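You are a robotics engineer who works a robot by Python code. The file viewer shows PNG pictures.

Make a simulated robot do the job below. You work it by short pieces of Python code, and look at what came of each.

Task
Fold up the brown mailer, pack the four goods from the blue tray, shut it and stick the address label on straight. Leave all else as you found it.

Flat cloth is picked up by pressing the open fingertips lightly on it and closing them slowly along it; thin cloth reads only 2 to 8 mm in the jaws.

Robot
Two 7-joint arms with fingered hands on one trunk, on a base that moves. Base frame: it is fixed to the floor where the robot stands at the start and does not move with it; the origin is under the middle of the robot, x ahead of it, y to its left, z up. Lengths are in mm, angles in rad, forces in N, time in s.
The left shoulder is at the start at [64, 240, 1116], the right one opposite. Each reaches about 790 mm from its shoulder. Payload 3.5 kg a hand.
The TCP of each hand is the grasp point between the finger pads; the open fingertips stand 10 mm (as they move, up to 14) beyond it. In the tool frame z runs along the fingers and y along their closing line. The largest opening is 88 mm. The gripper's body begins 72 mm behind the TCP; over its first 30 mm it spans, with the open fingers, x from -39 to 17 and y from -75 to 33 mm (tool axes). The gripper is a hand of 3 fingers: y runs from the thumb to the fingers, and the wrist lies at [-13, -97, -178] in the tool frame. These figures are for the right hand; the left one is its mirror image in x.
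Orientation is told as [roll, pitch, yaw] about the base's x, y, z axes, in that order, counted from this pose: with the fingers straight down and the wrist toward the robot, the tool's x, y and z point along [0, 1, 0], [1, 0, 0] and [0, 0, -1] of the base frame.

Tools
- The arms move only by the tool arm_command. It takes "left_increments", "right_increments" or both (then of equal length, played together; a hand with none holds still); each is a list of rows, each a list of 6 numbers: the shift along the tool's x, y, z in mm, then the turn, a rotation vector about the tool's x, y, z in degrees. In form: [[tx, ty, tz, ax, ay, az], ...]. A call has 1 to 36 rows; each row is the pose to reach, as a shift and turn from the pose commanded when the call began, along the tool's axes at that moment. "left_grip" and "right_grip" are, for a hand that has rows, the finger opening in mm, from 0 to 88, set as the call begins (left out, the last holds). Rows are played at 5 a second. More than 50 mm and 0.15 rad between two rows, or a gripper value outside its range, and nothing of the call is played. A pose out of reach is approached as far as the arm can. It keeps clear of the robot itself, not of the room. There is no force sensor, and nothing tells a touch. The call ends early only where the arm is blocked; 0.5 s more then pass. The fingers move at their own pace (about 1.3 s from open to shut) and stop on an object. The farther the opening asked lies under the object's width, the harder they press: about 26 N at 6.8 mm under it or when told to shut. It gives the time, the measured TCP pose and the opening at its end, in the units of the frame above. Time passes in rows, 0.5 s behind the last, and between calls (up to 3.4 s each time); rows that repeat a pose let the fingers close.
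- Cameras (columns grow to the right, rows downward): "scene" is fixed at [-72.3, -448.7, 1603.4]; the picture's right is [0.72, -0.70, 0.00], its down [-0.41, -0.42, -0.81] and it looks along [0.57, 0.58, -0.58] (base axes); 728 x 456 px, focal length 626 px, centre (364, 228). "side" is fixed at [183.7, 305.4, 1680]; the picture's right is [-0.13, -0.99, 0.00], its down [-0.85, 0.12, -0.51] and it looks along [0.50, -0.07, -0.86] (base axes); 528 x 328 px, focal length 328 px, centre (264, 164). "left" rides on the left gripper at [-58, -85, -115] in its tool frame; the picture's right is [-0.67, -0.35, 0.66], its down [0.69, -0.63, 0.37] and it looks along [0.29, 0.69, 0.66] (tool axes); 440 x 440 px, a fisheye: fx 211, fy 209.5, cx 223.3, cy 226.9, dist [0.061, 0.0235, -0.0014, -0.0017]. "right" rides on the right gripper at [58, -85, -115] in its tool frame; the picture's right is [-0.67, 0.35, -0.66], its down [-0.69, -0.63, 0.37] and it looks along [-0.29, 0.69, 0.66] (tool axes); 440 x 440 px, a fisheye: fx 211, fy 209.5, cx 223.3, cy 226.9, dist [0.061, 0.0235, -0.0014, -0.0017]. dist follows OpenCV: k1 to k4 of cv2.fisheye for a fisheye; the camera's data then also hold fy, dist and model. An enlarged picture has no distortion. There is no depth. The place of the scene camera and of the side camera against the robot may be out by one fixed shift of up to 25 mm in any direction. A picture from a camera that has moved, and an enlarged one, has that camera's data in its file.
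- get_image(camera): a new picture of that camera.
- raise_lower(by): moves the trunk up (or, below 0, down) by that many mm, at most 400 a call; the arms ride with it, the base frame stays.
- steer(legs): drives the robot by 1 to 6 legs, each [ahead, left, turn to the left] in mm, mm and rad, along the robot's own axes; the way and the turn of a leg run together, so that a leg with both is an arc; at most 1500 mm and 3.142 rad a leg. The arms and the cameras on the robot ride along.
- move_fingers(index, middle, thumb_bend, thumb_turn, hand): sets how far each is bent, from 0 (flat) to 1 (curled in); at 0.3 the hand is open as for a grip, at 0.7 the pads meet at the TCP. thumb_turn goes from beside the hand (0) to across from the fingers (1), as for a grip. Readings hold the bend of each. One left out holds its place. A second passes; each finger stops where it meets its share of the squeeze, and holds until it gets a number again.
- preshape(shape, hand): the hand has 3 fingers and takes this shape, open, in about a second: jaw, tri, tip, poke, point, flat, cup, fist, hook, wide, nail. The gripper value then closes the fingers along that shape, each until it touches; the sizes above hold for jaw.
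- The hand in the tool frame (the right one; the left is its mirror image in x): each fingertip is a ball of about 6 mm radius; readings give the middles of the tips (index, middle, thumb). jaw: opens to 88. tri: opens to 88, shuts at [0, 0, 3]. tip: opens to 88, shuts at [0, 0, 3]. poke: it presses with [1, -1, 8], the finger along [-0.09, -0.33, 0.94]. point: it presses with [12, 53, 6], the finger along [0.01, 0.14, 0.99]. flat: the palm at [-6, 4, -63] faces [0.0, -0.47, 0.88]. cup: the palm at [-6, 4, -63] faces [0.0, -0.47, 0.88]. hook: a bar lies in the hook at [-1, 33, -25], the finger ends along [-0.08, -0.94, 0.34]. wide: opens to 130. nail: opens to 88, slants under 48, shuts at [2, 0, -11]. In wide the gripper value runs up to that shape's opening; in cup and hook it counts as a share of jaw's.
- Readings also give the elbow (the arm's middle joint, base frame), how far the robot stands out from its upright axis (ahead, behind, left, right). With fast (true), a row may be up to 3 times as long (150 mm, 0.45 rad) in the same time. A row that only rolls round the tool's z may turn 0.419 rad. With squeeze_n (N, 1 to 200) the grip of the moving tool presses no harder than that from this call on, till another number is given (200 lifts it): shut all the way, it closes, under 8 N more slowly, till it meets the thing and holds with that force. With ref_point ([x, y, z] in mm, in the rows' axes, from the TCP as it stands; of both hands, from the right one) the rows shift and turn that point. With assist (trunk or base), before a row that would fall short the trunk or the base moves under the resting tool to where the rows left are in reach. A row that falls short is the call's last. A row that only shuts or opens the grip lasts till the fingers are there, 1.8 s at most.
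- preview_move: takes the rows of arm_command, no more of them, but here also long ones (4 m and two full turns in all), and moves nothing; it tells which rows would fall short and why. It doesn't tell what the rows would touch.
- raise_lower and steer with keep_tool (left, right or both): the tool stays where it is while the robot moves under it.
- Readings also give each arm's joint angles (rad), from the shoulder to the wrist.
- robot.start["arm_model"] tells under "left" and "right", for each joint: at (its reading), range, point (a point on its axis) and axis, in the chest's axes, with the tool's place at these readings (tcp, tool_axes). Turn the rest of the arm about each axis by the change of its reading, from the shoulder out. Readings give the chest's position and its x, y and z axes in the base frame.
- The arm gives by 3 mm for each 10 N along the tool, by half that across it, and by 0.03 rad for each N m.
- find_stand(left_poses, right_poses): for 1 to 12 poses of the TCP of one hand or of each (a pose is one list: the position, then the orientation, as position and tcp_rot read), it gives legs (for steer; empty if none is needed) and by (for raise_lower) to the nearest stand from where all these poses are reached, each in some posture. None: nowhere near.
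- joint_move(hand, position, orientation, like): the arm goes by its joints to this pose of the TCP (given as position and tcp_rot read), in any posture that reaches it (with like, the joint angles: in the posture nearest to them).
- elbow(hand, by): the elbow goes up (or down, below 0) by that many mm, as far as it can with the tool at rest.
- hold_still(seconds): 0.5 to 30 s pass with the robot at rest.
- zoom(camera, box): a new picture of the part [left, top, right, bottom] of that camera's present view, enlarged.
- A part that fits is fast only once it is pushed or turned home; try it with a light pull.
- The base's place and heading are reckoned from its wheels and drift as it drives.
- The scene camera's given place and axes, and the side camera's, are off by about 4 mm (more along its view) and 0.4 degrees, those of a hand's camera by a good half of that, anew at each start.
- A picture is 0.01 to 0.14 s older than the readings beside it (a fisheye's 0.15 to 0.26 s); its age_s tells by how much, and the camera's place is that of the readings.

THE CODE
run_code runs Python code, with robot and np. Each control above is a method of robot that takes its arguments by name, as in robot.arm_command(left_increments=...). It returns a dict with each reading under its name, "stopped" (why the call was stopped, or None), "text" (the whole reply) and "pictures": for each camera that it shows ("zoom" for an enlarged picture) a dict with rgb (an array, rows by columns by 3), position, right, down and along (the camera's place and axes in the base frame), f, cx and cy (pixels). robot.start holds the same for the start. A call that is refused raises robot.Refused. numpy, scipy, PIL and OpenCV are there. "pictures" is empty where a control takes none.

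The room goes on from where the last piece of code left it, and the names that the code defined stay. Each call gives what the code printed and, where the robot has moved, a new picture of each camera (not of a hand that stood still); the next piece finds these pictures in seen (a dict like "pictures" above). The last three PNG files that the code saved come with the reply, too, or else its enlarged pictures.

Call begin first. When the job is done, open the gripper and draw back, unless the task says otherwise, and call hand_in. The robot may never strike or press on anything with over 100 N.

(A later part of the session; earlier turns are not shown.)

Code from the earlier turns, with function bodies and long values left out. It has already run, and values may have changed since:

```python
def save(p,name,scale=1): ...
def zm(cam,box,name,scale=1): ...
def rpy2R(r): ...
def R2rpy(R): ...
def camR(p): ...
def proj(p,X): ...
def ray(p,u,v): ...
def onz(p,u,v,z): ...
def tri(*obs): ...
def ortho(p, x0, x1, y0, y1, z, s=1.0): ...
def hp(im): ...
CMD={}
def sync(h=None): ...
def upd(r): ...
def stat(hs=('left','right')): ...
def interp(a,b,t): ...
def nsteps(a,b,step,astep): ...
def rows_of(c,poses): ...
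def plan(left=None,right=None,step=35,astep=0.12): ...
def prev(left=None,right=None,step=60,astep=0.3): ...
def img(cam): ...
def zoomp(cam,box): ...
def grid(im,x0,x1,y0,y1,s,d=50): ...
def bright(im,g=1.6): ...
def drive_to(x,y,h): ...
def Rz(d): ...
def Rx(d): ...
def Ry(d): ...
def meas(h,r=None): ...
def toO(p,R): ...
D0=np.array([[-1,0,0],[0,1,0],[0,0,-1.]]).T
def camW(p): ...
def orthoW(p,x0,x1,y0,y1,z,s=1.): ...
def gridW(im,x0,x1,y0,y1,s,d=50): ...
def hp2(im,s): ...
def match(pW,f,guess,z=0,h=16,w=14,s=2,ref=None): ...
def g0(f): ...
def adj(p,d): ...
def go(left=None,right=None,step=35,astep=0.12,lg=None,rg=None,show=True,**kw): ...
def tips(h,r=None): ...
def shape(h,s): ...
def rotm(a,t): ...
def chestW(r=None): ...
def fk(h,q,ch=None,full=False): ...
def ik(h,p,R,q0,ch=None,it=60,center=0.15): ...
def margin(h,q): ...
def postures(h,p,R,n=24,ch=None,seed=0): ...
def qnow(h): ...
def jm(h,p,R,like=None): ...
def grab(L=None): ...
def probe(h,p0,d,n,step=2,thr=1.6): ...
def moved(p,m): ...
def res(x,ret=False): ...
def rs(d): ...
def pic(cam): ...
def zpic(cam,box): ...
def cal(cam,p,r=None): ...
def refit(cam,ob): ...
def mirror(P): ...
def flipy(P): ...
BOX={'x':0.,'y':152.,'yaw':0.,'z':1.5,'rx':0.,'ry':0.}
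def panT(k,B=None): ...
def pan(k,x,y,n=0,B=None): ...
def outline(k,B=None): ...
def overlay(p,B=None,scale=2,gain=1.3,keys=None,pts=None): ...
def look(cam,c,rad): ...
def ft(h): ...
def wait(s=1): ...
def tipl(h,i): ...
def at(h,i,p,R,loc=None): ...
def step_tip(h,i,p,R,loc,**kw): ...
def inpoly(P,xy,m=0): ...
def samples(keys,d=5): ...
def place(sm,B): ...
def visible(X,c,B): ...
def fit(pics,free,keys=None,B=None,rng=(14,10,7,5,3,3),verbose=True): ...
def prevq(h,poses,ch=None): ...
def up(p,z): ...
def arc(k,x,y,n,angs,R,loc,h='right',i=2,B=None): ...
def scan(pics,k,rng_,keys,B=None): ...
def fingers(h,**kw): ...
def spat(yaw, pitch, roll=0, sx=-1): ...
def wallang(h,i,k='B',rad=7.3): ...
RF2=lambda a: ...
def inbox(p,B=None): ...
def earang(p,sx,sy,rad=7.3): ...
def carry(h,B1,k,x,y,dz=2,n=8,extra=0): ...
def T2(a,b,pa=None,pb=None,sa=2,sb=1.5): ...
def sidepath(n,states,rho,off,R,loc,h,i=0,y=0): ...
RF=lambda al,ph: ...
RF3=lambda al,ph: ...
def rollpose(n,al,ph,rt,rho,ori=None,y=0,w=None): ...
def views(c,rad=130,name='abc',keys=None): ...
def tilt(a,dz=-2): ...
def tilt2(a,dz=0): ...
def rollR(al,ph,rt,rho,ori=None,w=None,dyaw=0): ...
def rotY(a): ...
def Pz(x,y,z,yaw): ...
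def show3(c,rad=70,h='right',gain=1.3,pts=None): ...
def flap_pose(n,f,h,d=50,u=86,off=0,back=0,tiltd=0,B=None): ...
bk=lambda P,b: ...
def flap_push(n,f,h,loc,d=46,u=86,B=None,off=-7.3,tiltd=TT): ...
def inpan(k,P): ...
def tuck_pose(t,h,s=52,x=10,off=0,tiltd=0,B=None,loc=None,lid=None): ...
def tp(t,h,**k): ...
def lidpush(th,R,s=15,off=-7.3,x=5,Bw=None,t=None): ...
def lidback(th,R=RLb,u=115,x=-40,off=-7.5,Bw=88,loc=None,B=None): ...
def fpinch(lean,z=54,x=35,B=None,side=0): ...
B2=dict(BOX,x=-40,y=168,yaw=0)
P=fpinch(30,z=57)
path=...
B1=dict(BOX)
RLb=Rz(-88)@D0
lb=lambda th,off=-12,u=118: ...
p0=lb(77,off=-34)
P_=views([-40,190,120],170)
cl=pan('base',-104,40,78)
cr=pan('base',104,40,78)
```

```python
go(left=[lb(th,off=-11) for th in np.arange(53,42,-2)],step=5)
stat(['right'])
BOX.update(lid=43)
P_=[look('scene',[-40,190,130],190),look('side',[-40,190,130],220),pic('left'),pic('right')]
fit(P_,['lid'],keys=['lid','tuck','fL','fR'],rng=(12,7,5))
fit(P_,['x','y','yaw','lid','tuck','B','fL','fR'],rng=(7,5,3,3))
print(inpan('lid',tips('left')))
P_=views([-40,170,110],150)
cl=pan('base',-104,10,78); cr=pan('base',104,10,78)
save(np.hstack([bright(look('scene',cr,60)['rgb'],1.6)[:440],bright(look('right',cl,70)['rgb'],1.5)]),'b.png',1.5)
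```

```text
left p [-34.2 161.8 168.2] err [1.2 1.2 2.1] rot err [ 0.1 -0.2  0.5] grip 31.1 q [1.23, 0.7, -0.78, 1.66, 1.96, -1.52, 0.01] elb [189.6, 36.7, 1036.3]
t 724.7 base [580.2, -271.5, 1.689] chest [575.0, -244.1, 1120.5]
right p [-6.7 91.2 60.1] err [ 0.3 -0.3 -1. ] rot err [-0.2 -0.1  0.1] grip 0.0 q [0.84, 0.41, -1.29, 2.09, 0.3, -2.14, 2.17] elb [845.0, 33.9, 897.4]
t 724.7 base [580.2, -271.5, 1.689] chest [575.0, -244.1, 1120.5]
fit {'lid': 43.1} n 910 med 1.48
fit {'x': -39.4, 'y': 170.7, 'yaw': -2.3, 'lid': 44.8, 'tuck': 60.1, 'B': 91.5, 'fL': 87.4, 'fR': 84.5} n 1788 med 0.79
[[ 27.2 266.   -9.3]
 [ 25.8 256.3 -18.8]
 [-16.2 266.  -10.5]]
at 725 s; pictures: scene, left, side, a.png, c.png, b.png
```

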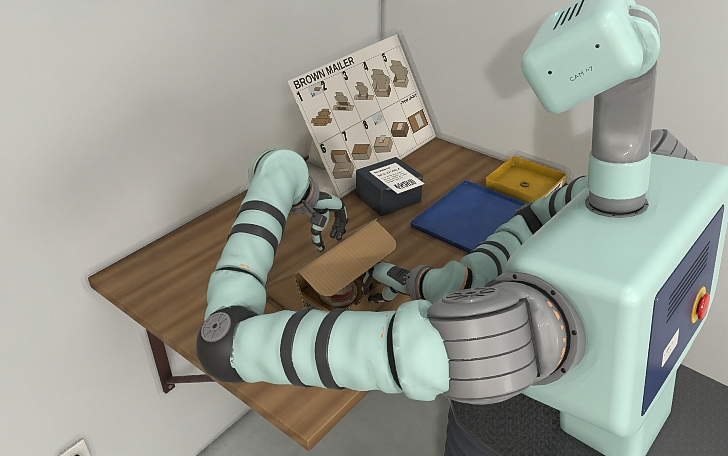

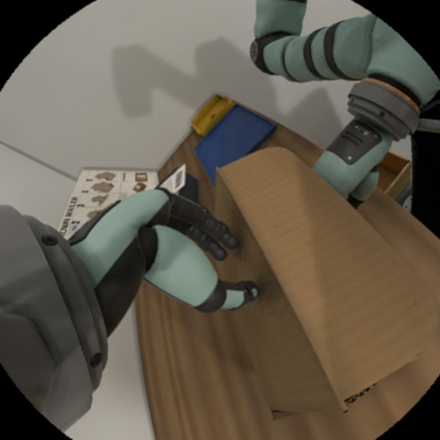

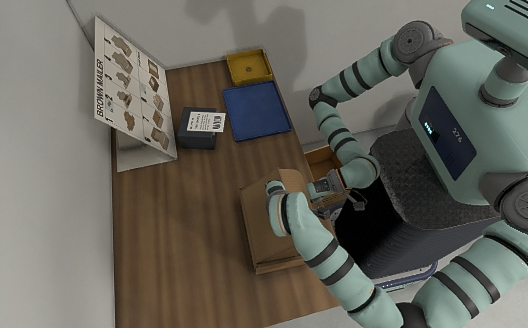

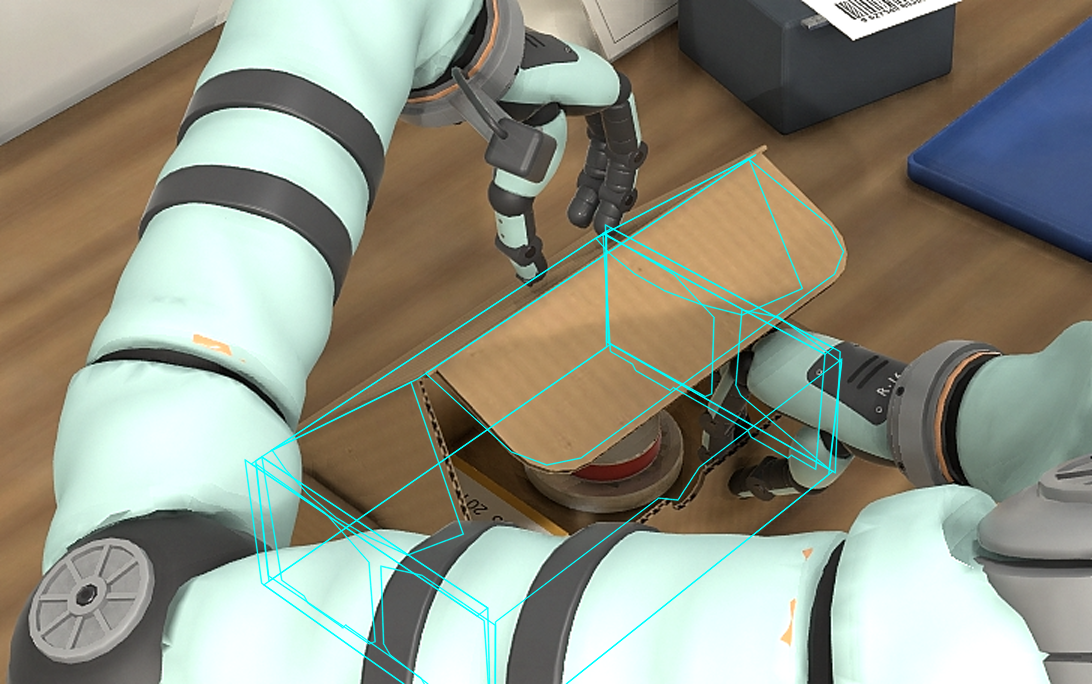

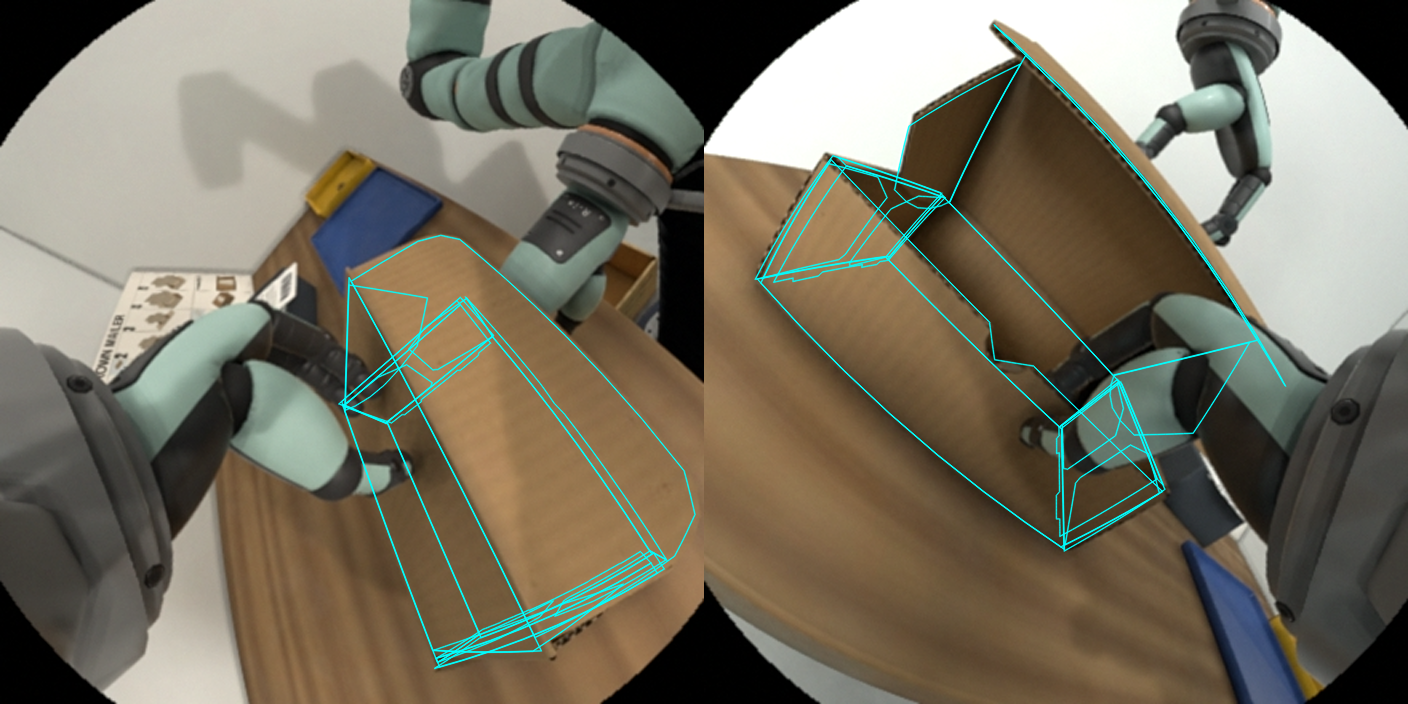

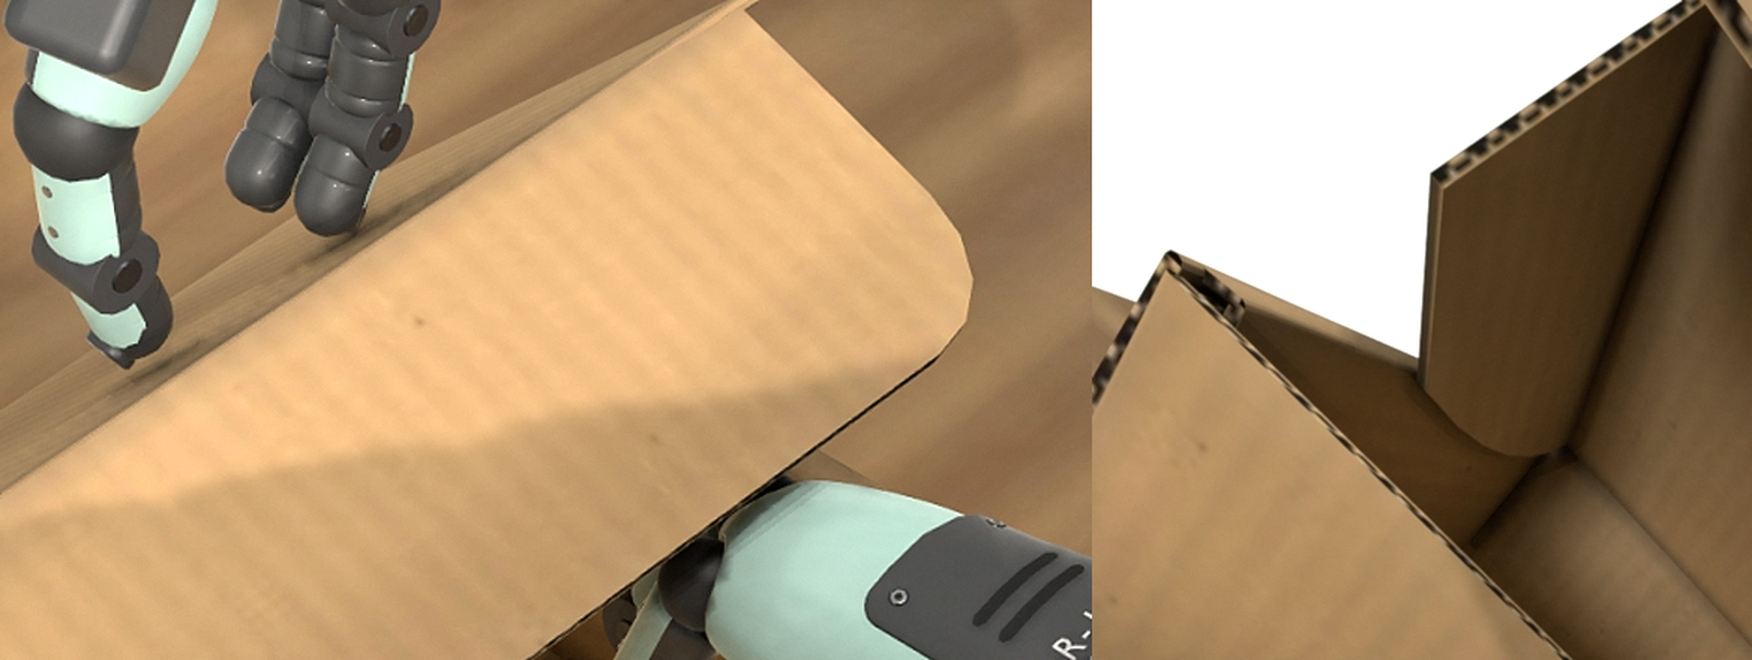

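```python
go(left=[lb(th,off=-11) for th in np.arange(46,59,3)],step=5)
go(right=[CMD['right']]*4,rg=36,squeeze_n=200)
p,R=CMD['right']
go(right=[(p+[0,-6,30],R),(p+[10,-30,45],R),(p+[80,-25,55],Rz(15)@R),(np.array([170,110,170.]),Rz(70)@D0)],step=15)
BOX.update(lid=31)
P_=[look('scene',[-40,190,130],190),look('side',[-40,190,130],220),pic('left'),pic('right')]
fit(P_,['lid'],keys=['lid','tuck','fL','fR'],rng=(12,7,5))
fit(P_,['x','y','yaw','lid','tuck','B','fL','fR'],rng=(7,5,3,3))
print(inpan('lid',tips('left')))
P_=views([-40,170,110],150)
cr=pan('base',104,30,78)
save(bright(look('right',cr,70)['rgb'],1.5),'b.png',2)
```

```text
left p [-34.3 188.4 184.7] err [0.8 2.1 1.3] rot err [ 0.  -0.3  0.5] grip 31.0 q [1.29, 0.67, -0.78, 1.54, 2.02, -1.56, -0.05] elb [197.9, 43.5, 1047.5]
t 727.2 base [580.2, -271.5, 1.689] chest [575.0, -243.9, 1120.5]
right p [-6.1 92.  60.9] err [ 0.9  0.5 -0.2] rot err [-0.2 -0.   0.2] grip 36.6 q [0.84, 0.41, -1.29, 2.09, 0.3, -2.14, 2.17] elb [845.0, 33.9, 897.4]
t 729.3 base [580.2, -271.5, 1.689] chest [574.8, -244.3, 1120.7]
right p [169.8 109.6 169.4] err [-0.2 -0.4 -0.6] rot err [-0.1 -0.1 -0.2] grip 36.7 q [1.26, 1.37, -1.07, 2.03, 2.09, -1.03, -0.13] elb [1034.3, 33.9, 1132.8]
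t 734.6 base [580.2, -271.5, 1.689] chest [576.8, -242.8, 1119.3]
fit {'lid': 29.3} n 891 med 1.24
fit {'x': -37.2, 'y': 168.3, 'yaw': -4.0, 'lid': 28.7, 'tuck': 65.1, 'B': 91.3, 'fL': 85.5, 'fR': 85.2} n 2131 med 0.54
[[ 22.  265.3  -7.4]
 [ 21.  258.4 -19.9]
 [-20.6 266.   -8.1]]
at 735 s; pictures: scene, right, left, side, a.png, c.png, b.png
```

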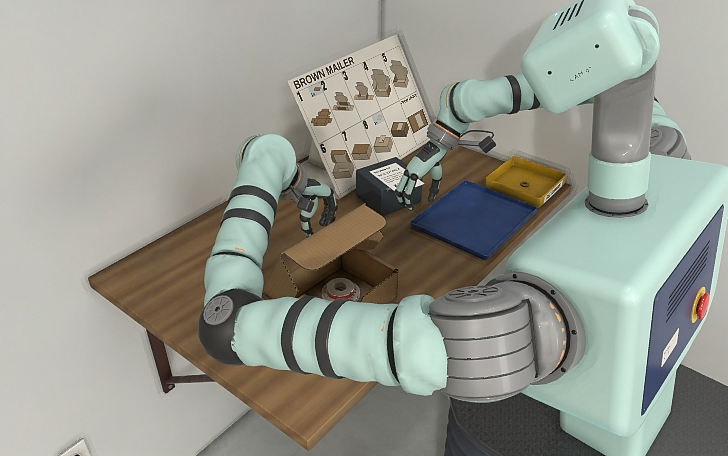

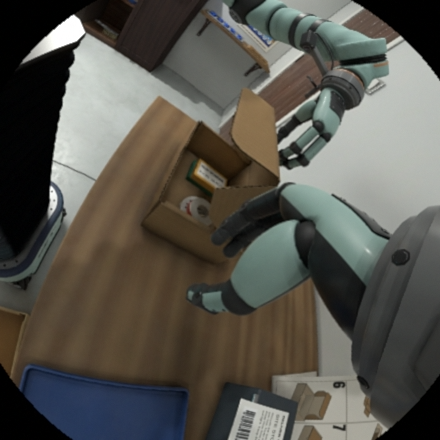

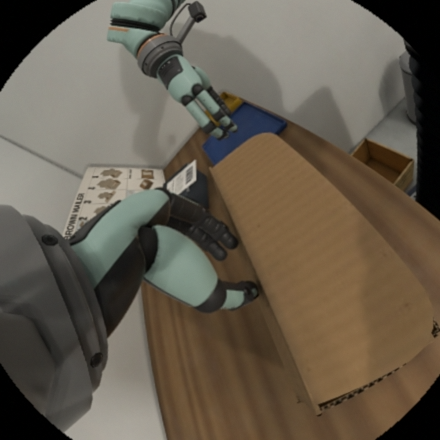

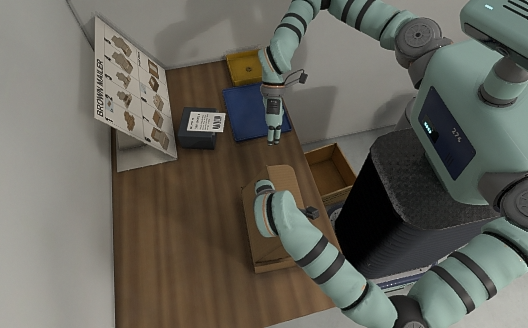

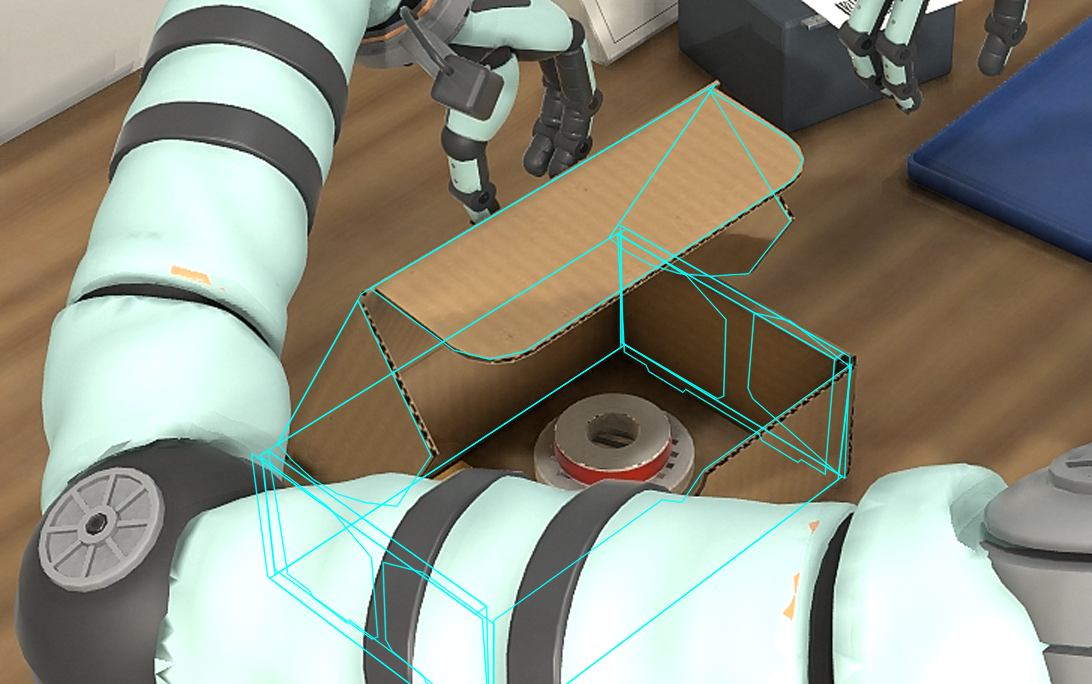

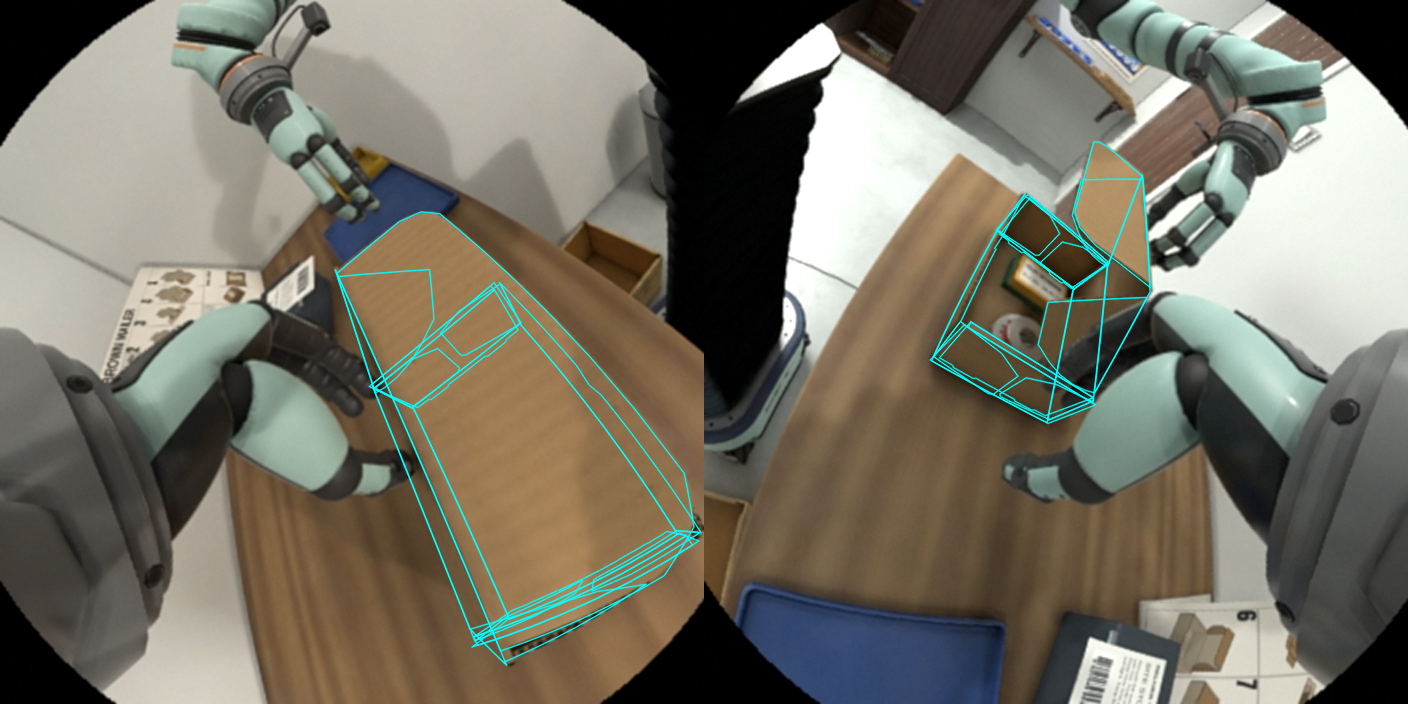

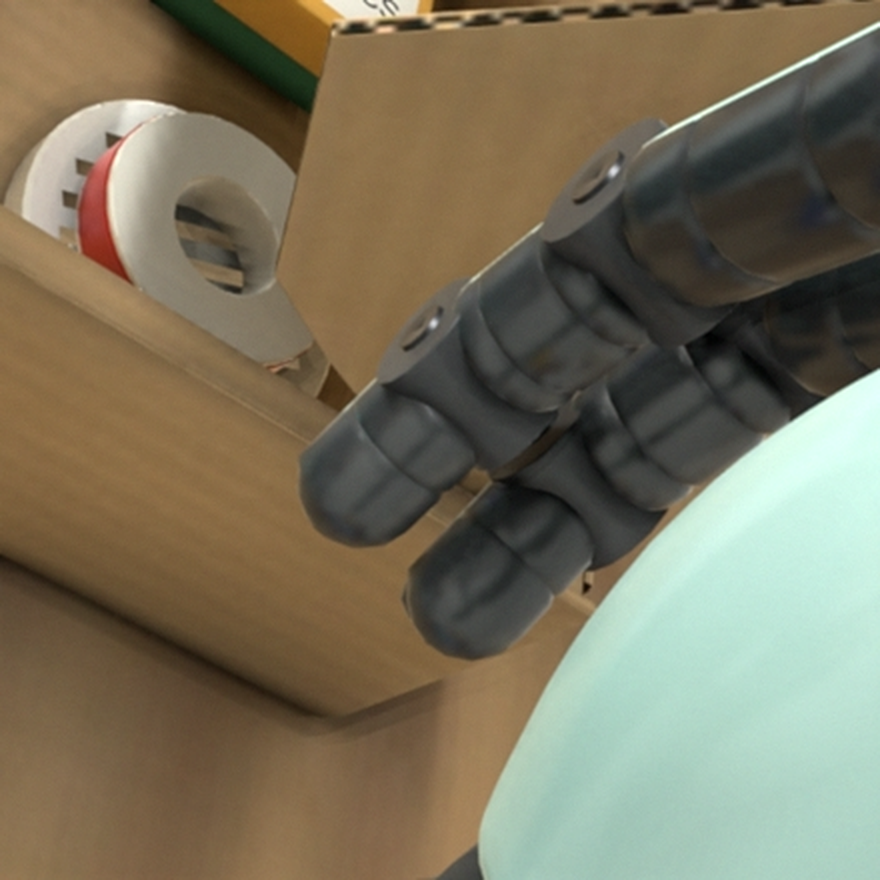

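```python
go(left=[(CMD['left'][0]+[0,25,8],None),(CMD['left'][0]+[0,50,20],None),(np.array([-250,235,200.]),RLb)],step=15)
P_=[look('scene',[-40,190,130],190),look('side',[-40,190,130],220),pic('left'),pic('right')]
fit(P_,['lid'],keys=['lid','tuck','fL','fR'],rng=(20,14,10,7,5))
fit(P_,['x','y','yaw','lid','tuck','B','F','fL','fR'],rng=(7,5,3,3))
P_=views([-40,170,110],150)
def shutpose(th,t,a=35,s=45,x=0,Bw=91,B=None,extra=0,dori=0):
    B=dict(B or BOX); B['B']=Bw; B['lid']=180-Bw-th; B['tuck']=t
    Pf=pan('lid',x,283.5-a,-7.3-extra,B); Pt=pan('tuck',x,283.5+s,-7.3-extra,B)
    d=Pf-Pt; L=np.linalg.norm(d); el=np.degrees(np.arcsin(d[2]/L))
    R=Rz(B['yaw'])@Rx(el+dori)@D0
    return ((Pf+Pt)/2-R@np.array([0,0,2.7]),R),float(L-12),el
for th,t in [(66,65),(58,72),(50,80),(42,90),(35,100),(28,104),(21,104)]:
    P,w,el=shutpose(th,t); print(th,t,np.round(P[0]),round(w),round(el))
print([(float(a),float(b)) for a,b in prevq('right',[(np.array([100,150,260.]),Rz(40)@D0)]+[shutpose(th,t)[0] for th,t in [(66,65),(58,72),(50,80),(42,90),(35,100),(28,104),(21,104)]])])
```

```text
left p [-248.8  235.7  201. ] err [1.2 0.7 1. ] rot err [ 0.  -0.3  0.5] grip 31.2 q [1.18, 1.0, -0.6, 1.31, 2.4, -1.83, -0.43] elb [114.0, -14.2, 1068.8]
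t 739.0 base [580.2, -271.5, 1.689] chest [574.8, -243.3, 1119.5]
fit {'lid': 22.4} n 1143 med 0.75
fit {'x': -36.7, 'y': 167.4, 'yaw': -3.8, 'lid': 23.1, 'tuck': 66.1, 'B': 90.6, 'F': 86.2, 'fL': 84.0, 'fR': 83.0} n 3226 med 0.59
66 65 [-37. 170. 193.] 64 -29
58 72 [-38. 154. 180.] 62 -17
50 80 [-38. 141. 165.] 59 -5
42 90 [-39. 132. 147.] 55 9
35 100 [-39. 126. 131.] 51 22
28 104 [-40. 122. 116.] 49 31
21 104 [-40. 118. 102.] 49 38
[(0.49, 0.0), (0.7, 0.0), (0.91, 0.0), (0.7, 0.0), (0.42, 0.0), (0.22, 0.0), (0.45, 0.0), (0.54, 0.0)]
at 739 s; pictures: scene, left, side, a.png, b.png, c.png
```

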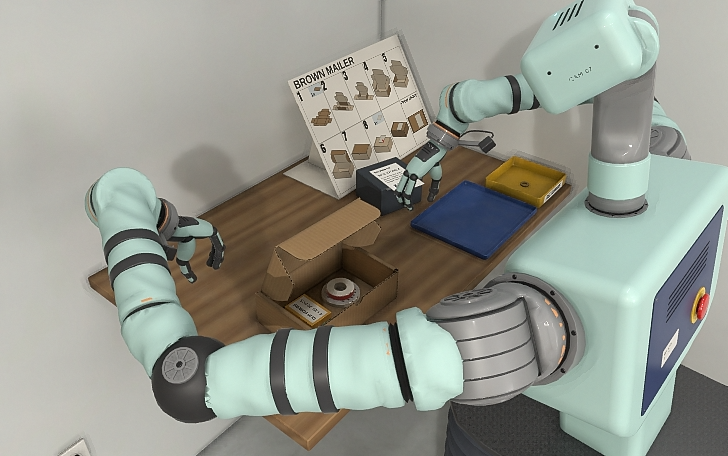

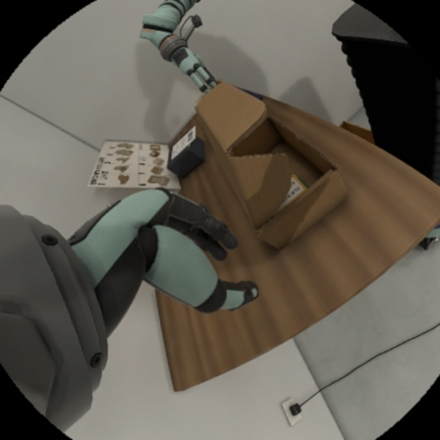

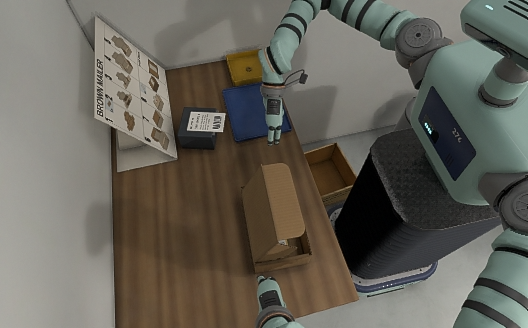

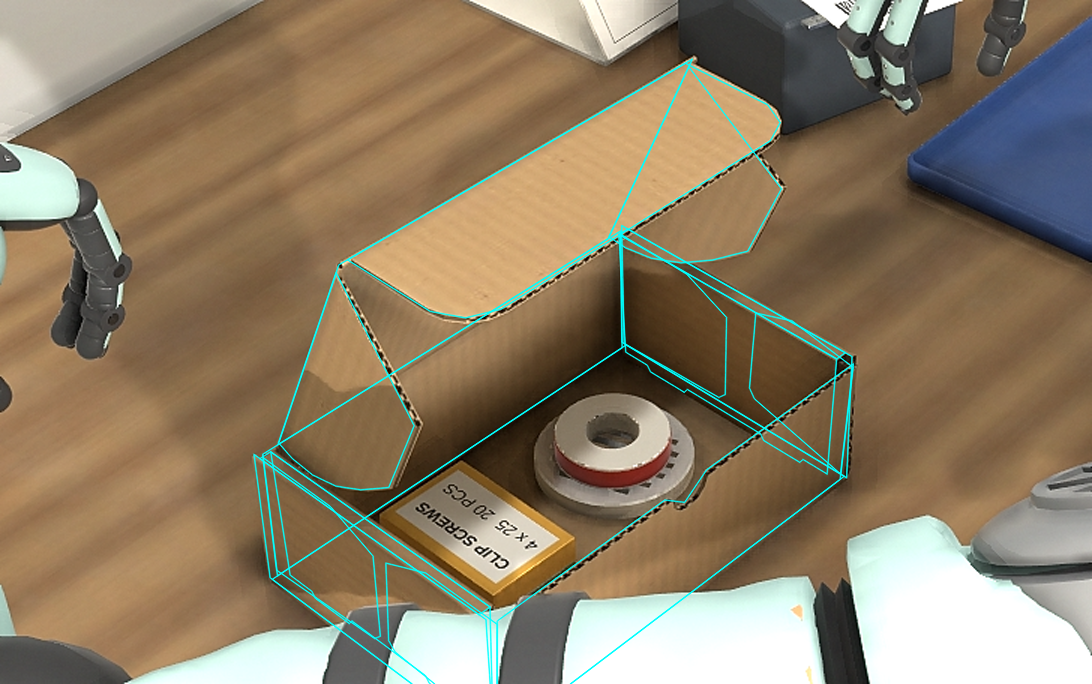

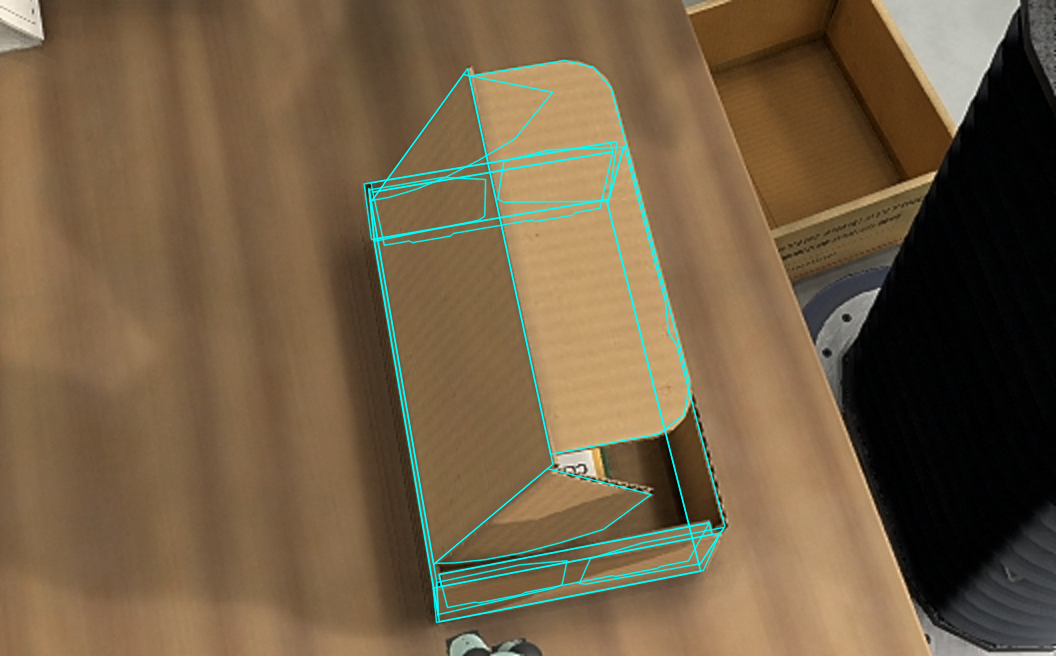

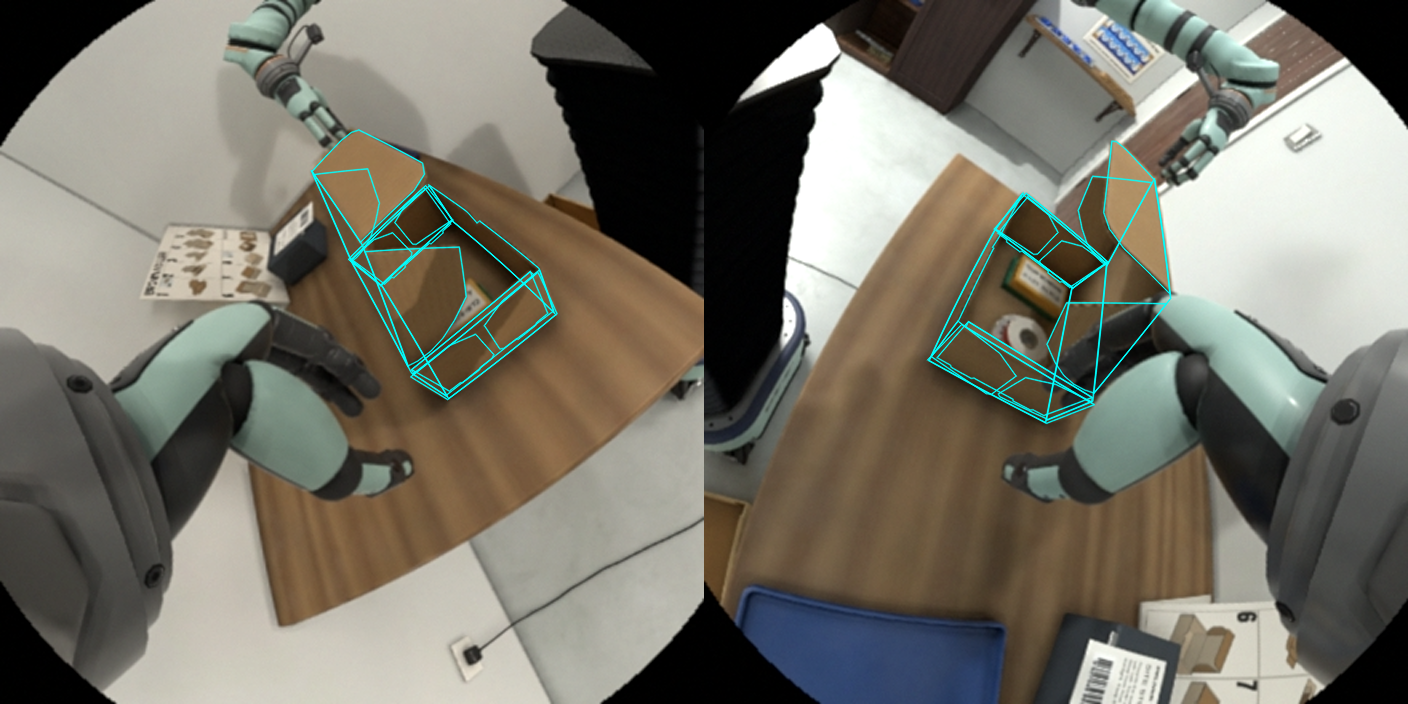

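```python
B1=dict(BOX)
P,w,el=shutpose(66.3,66,B=B1,Bw=90.6)
go(right=[(np.array([100,150,260.]),Rz(40)@D0),bk(P,55)],rg=w+1)
go(right=[bk(P,8),P],step=8)
print(inpan('lid',tips('right')[:2]),inpan('tuck',tips('right')[2]))
for th,t in [(60,70),(52,78),(45,85)]:
    P,w,el=shutpose(th,t,B=B1)
    go(right=[P,P],rg=w,step=5,astep=0.06)
BOX.update(lid=44,tuck=85,B=91)
P_=[look('scene',[-40,190,130],190),look('side',[-40,190,130],220),pic('left'),pic('right')]
fit(P_,['x','y','yaw'],keys=['base','F','oL','oR','sL','sR'],rng=(10,7,5,3))
fit(P_,['lid','tuck'],keys=['lid','tuck','fL','fR'],rng=(14,10,7,5))
fit(P_,['x','y','yaw','lid','tuck','B','F'],rng=(5,3,3))
print(inpan('lid',tips('right')[:2]),inpan('tuck',tips('right')[2]))
P_=views([-40,170,110],150)
```

```text
right p [-35.2 198.2 240.7] err [-0.5  0.  -0.7] rot err [-0.   0.1  0.1] grip 62.6 q [2.0, 0.49, -1.52, 1.17, 2.32, -1.73, 1.63] elb [755.7, 129.2, 1214.7]
t 742.7 base [580.2, -271.5, 1.689] chest [573.4, -243.5, 1119.3]
right p [-37.6 170.4 194.6] err [-1.2 -1.1  1.2] rot err [-0.   0.1  0.1] grip 62.6 q [1.94, 0.52, -1.55, 1.35, 2.2, -1.61, 1.72] elb [768.9, 132.1, 1202.9]
t 744.7 base [580.2, -271.5, 1.689] chest [573.3, -243.5, 1119.3]
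[[ -6.  249.2  -5.9]
 [  7.6 249.7  -6. ]] [ -1.5 330.4  -9.9]
right p [-37.8 159.9 184.5] err [-0.5  1.7  0.7] rot err [-0.1  0.2  0.1] grip 62.4 q [1.96, 0.57, -1.59, 1.56, 2.0, -1.51, 1.88] elb [781.3, 134.4, 1210.8]
t 746.2 base [580.2, -271.5, 1.689] chest [573.3, -243.7, 1119.3]
right p [-38.3 144.8 167.7] err [-0.   0.5 -0.9] rot err [-0.1  0.1  0.2] grip 52.4 q [2.0, 0.57, -1.68, 1.78, 1.7, -1.46, 2.18] elb [779.3, 127.8, 1222.9]
t 747.8 base [580.2, -271.5, 1.689] chest [574.3, -243.5, 1120.8]
right p [-40.  133.  154.6] err [-1.1 -1.7  0.5] rot err [-0.1  0.1 -0. ] grip 56.3 q [2.03, 0.53, -1.77, 1.93, 1.48, -1.53, 2.48] elb [767.0, 126.8, 1224.2]
t 749.2 base [580.2, -271.5, 1.689] chest [574.0, -244.0, 1120.8]
fit {'x': -34.5, 'y': 165.0, 'yaw': -3.9} n 971 med 0.82
fit {'lid': 45.8, 'tuck': 78.8} n 968 med 0.7
fit {'x': -35.6, 'y': 164.4, 'yaw': -3.9, 'lid': 46.6, 'tuck': 78.3, 'B': 90.3, 'F': 86.6} n 2388 med 0.53
[[ -7.8 249.1  -9.9]
 [  7.9 248.9  -9.8]] [ -2.5 324.9  -5.5]
at 749 s; pictures: scene, right, side, a.png, b.png, c.png
```

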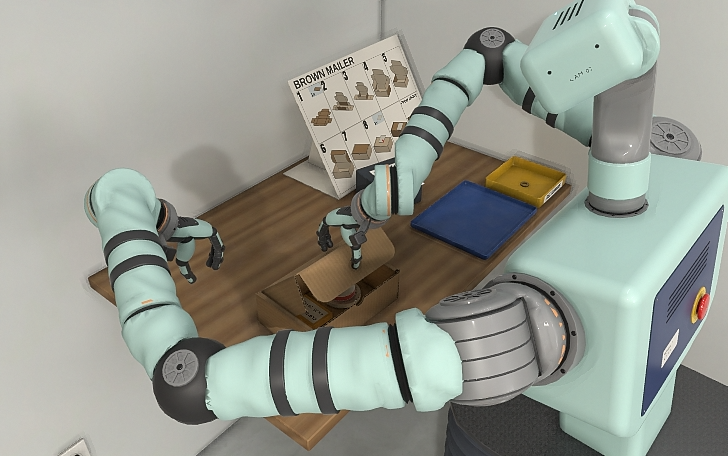

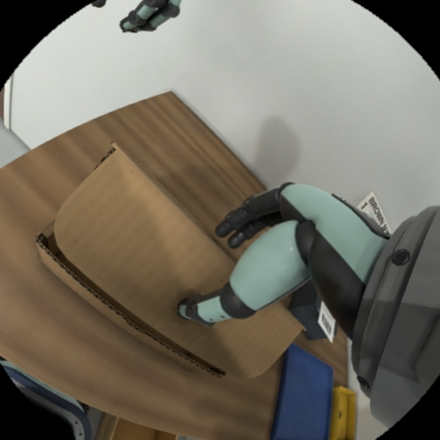

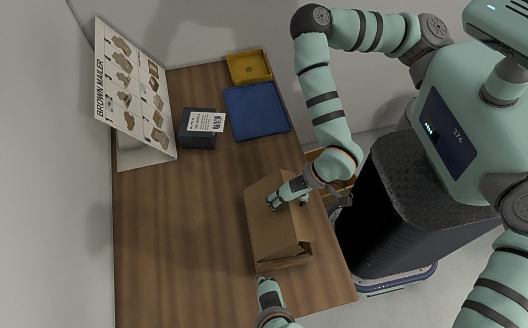

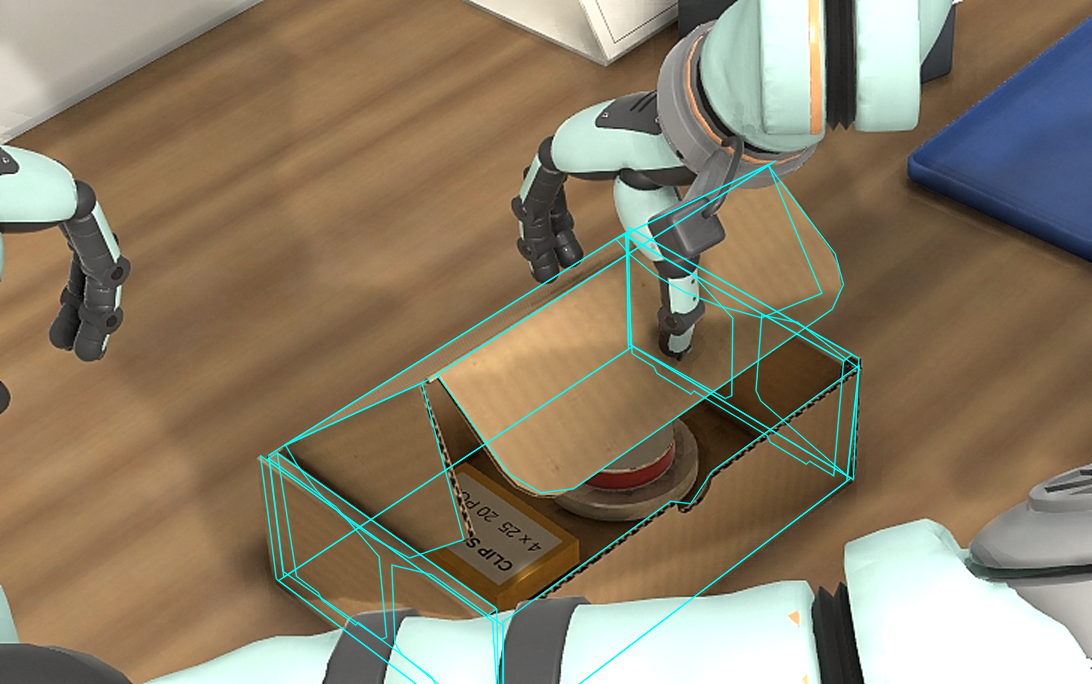

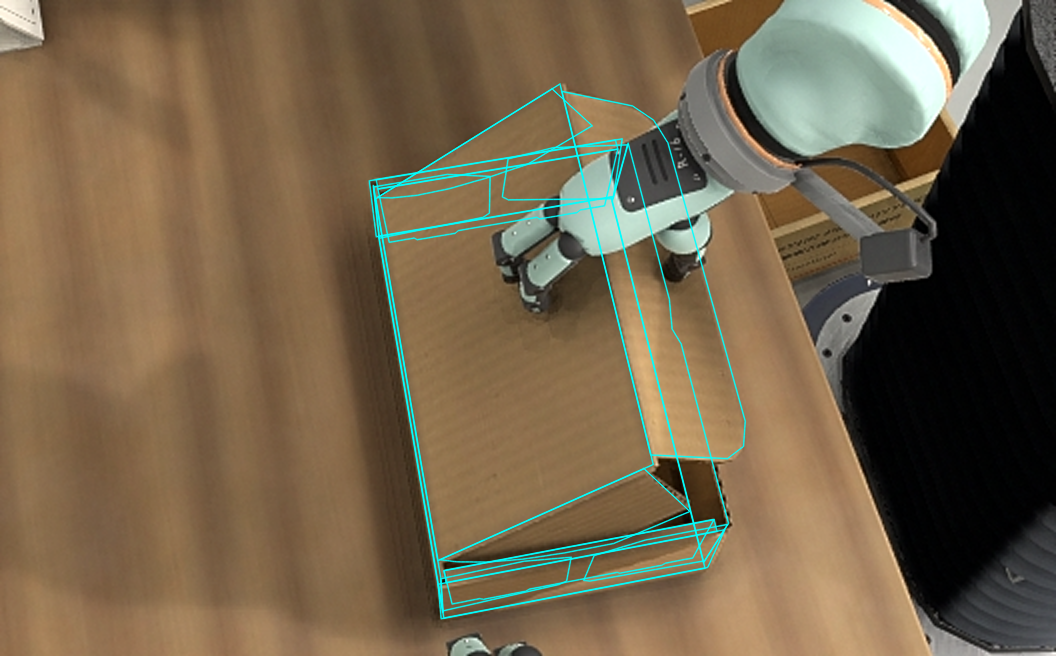

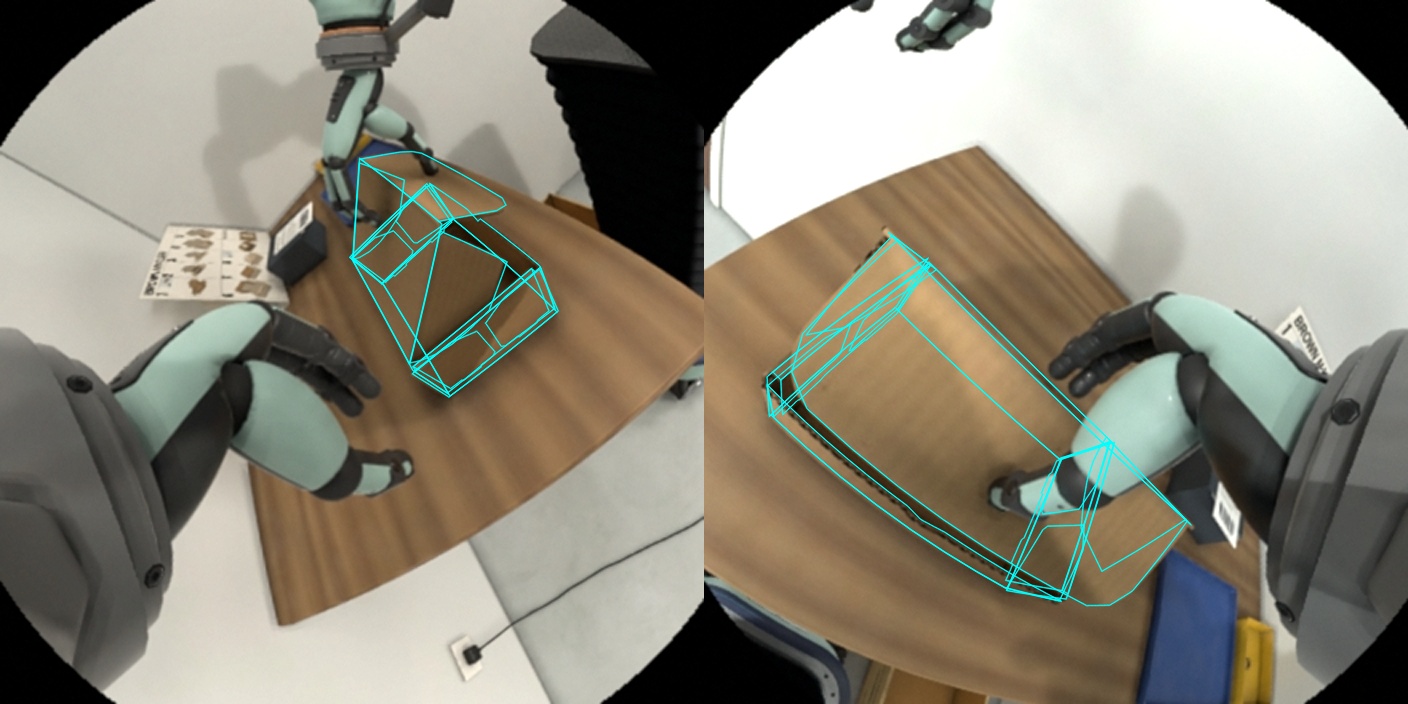

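```python
r=upd(robot.elbow(hand='right',by=-220)); stat(['right'])
print(ft('left'))
B1=dict(BOX)
RAn=Rz(B1['yaw'])@Rx(-6)@Rz(-87)@D0
def anch(gap,z=56,x=-5): 
    p=pan('base',x,71.5+1.3+8.5+gap,0,B1); p[2]=z; return (p,RAn)
print([(float(a),float(b)) for a,b in prevq('left',[(np.array([-150,275,170.]),RAn),anch(20,150),anch(20),anch(0)])])
print(np.round(anch(0)[0]), np.round(anch(0)[0]+RAn@[-58,-85,-115]))
```

```text
right p [-39.9 133.5 154.1] err [-1.  -1.2  0. ] rot err [-0.2  0.   0.2] grip 56.5 q [1.29, 0.38, -1.0, 1.92, 1.41, -2.4, 2.35] elb [788.5, 118.1, 1005.3]
t 750.7 base [580.2, -271.5, 1.689] chest [573.3, -244.5, 1119.7]
([[-5.6, 20.3, 3.1], [8.7, 21.0, 2.9], [-0.5, -21.9, 2.0]], [0.57, 0.56, 0.55, 1.0], 31.2)
[(0.6, 0.0), (0.74, 0.0), (0.52, 0.0), (0.69, 0.0)]
[-35. 246.  56.] [-120.  202.  177.]
at 751 s; pictures: scene, side
```

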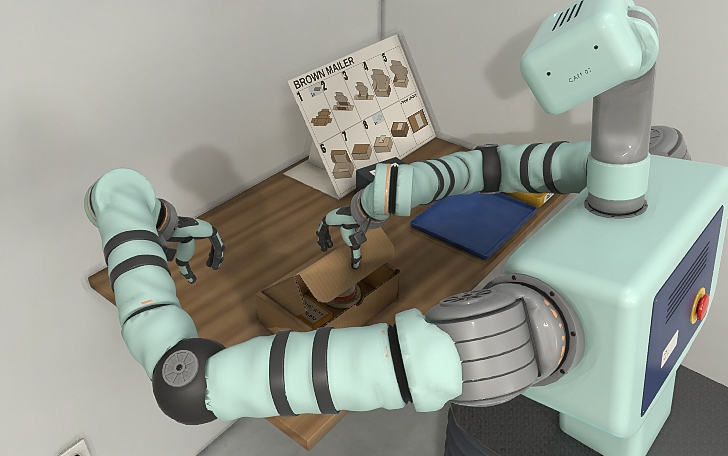

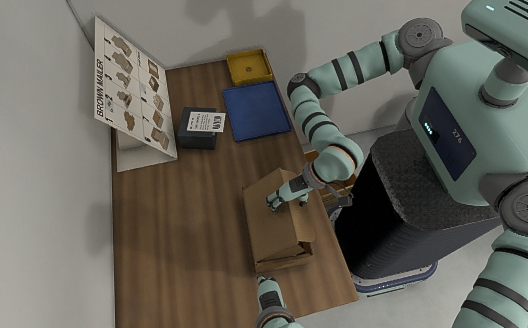

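```python
go(left=[(np.array([-170,275,170.]),RAn),anch(18,130)],lg=84)
go(left=[anch(18),anch(0)],step=12)
print(inpan('base',tips('left')))
for th,t in [(41,88),(37,96),(34,102)]:
    P,w,el=shutpose(th,t,B=B1,Bw=90.5)
    print(round(w,1))
    go(right=[P,P],rg=w,step=5,astep=0.06)
BOX.update(lid=56,tuck=100,B=90.5)
P_=[look('scene',[-40,150,110],150),look('side',[-40,150,110],190),pic('left'),pic('right')]
fit(P_,['lid','tuck'],keys=['lid','tuck','fL','fR'],rng=(10,7,5))
fit(P_,['x','y','yaw','lid','tuck','B','F'],rng=(5,3,3))
print(inpan('lid',tips('right')[:2]),inpan('tuck',tips('right')[2]))
print('tuck tip',inpan('base',pan('tuck',0,351,0)),'wall top',inpan('base',pan('F',30,-144.5,0)))
P_=views([-40,130,100],130)
```

```text
left p [-34.6 264.8 129.5] err [-0.7  1.  -0.5] rot err [ 0.1 -0.1  0.4] grip 83.7 q [1.4, 0.41, -0.74, 0.82, 2.12, -1.69, -0.46] elb [279.1, 72.0, 1050.2]
t 752.7 base [580.2, -271.5, 1.689] chest [575.4, -243.5, 1120.1]
left p [-34.6 246.3  57.3] err [0.5 0.5 1.3] rot err [ 0.3 -0.1  0.3] grip 83.7 q [1.27, 0.39, -0.78, 0.85, 2.03, -1.55, -0.57] elb [276.5, 55.5, 1009.8]
t 755.0 base [580.2, -271.5, 1.689] chest [574.3, -244.4, 1121.4]
[[ 41.1  78.9  52.6]
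 [ 43.5  93.6  51.6]
 [-53.4  78.4  54.6]]
56.0
right p [-37.1 125.6 144.8] err [ 1.1 -2.  -0.9] rot err [-0.3  0.   0. ] grip 60.0 q [1.25, 0.38, -1.06, 1.98, 1.28, -2.42, 2.4] elb [791.7, 113.9, 996.0]
t 756.1 base [580.2, -271.5, 1.689] chest [574.4, -244.4, 1121.2]
52.8
right p [-37.3 125.1 138.3] err [1.1 0.1 2.6] rot err [-0.2 -0.1  0. ] grip 52.2 q [1.22, 0.37, -1.16, 2.03, 1.08, -2.42, 2.44] elb [795.8, 107.0, 986.8]
t 757.4 base [580.2, -271.5, 1.689] chest [574.5, -244.5, 1121.2]
50.2
right p [-37.9 122.1 128. ] err [ 0.5 -1.6 -0.5] rot err [-0.2  0.   0.2] grip 51.6 q [1.2, 0.37, -1.25, 2.04, 0.92, -2.42, 2.47] elb [797.9, 101.6, 975.5]
t 758.5 base [580.2, -271.5, 1.689] chest [574.5, -244.4, 1121.2]
fit {'lid': 57.3, 'tuck': 96.2} n 552 med 0.73
fit {'x': -36.2, 'y': 164.1, 'yaw': -3.6, 'lid': 58.5, 'tuck': 95.6, 'B': 89.6, 'F': 85.5} n 1124 med 0.52
[[ -4.1 249.8  -9. ]
 [ 10.4 249.9  -9. ]] [  0.6 327.1  -6.1]
tuck tip [ -0. -76.  86.] wall top [ 30.  -77.2  72.8]
at 758 s; pictures: scene, right, left, side, a.png, b.png, c.png
```

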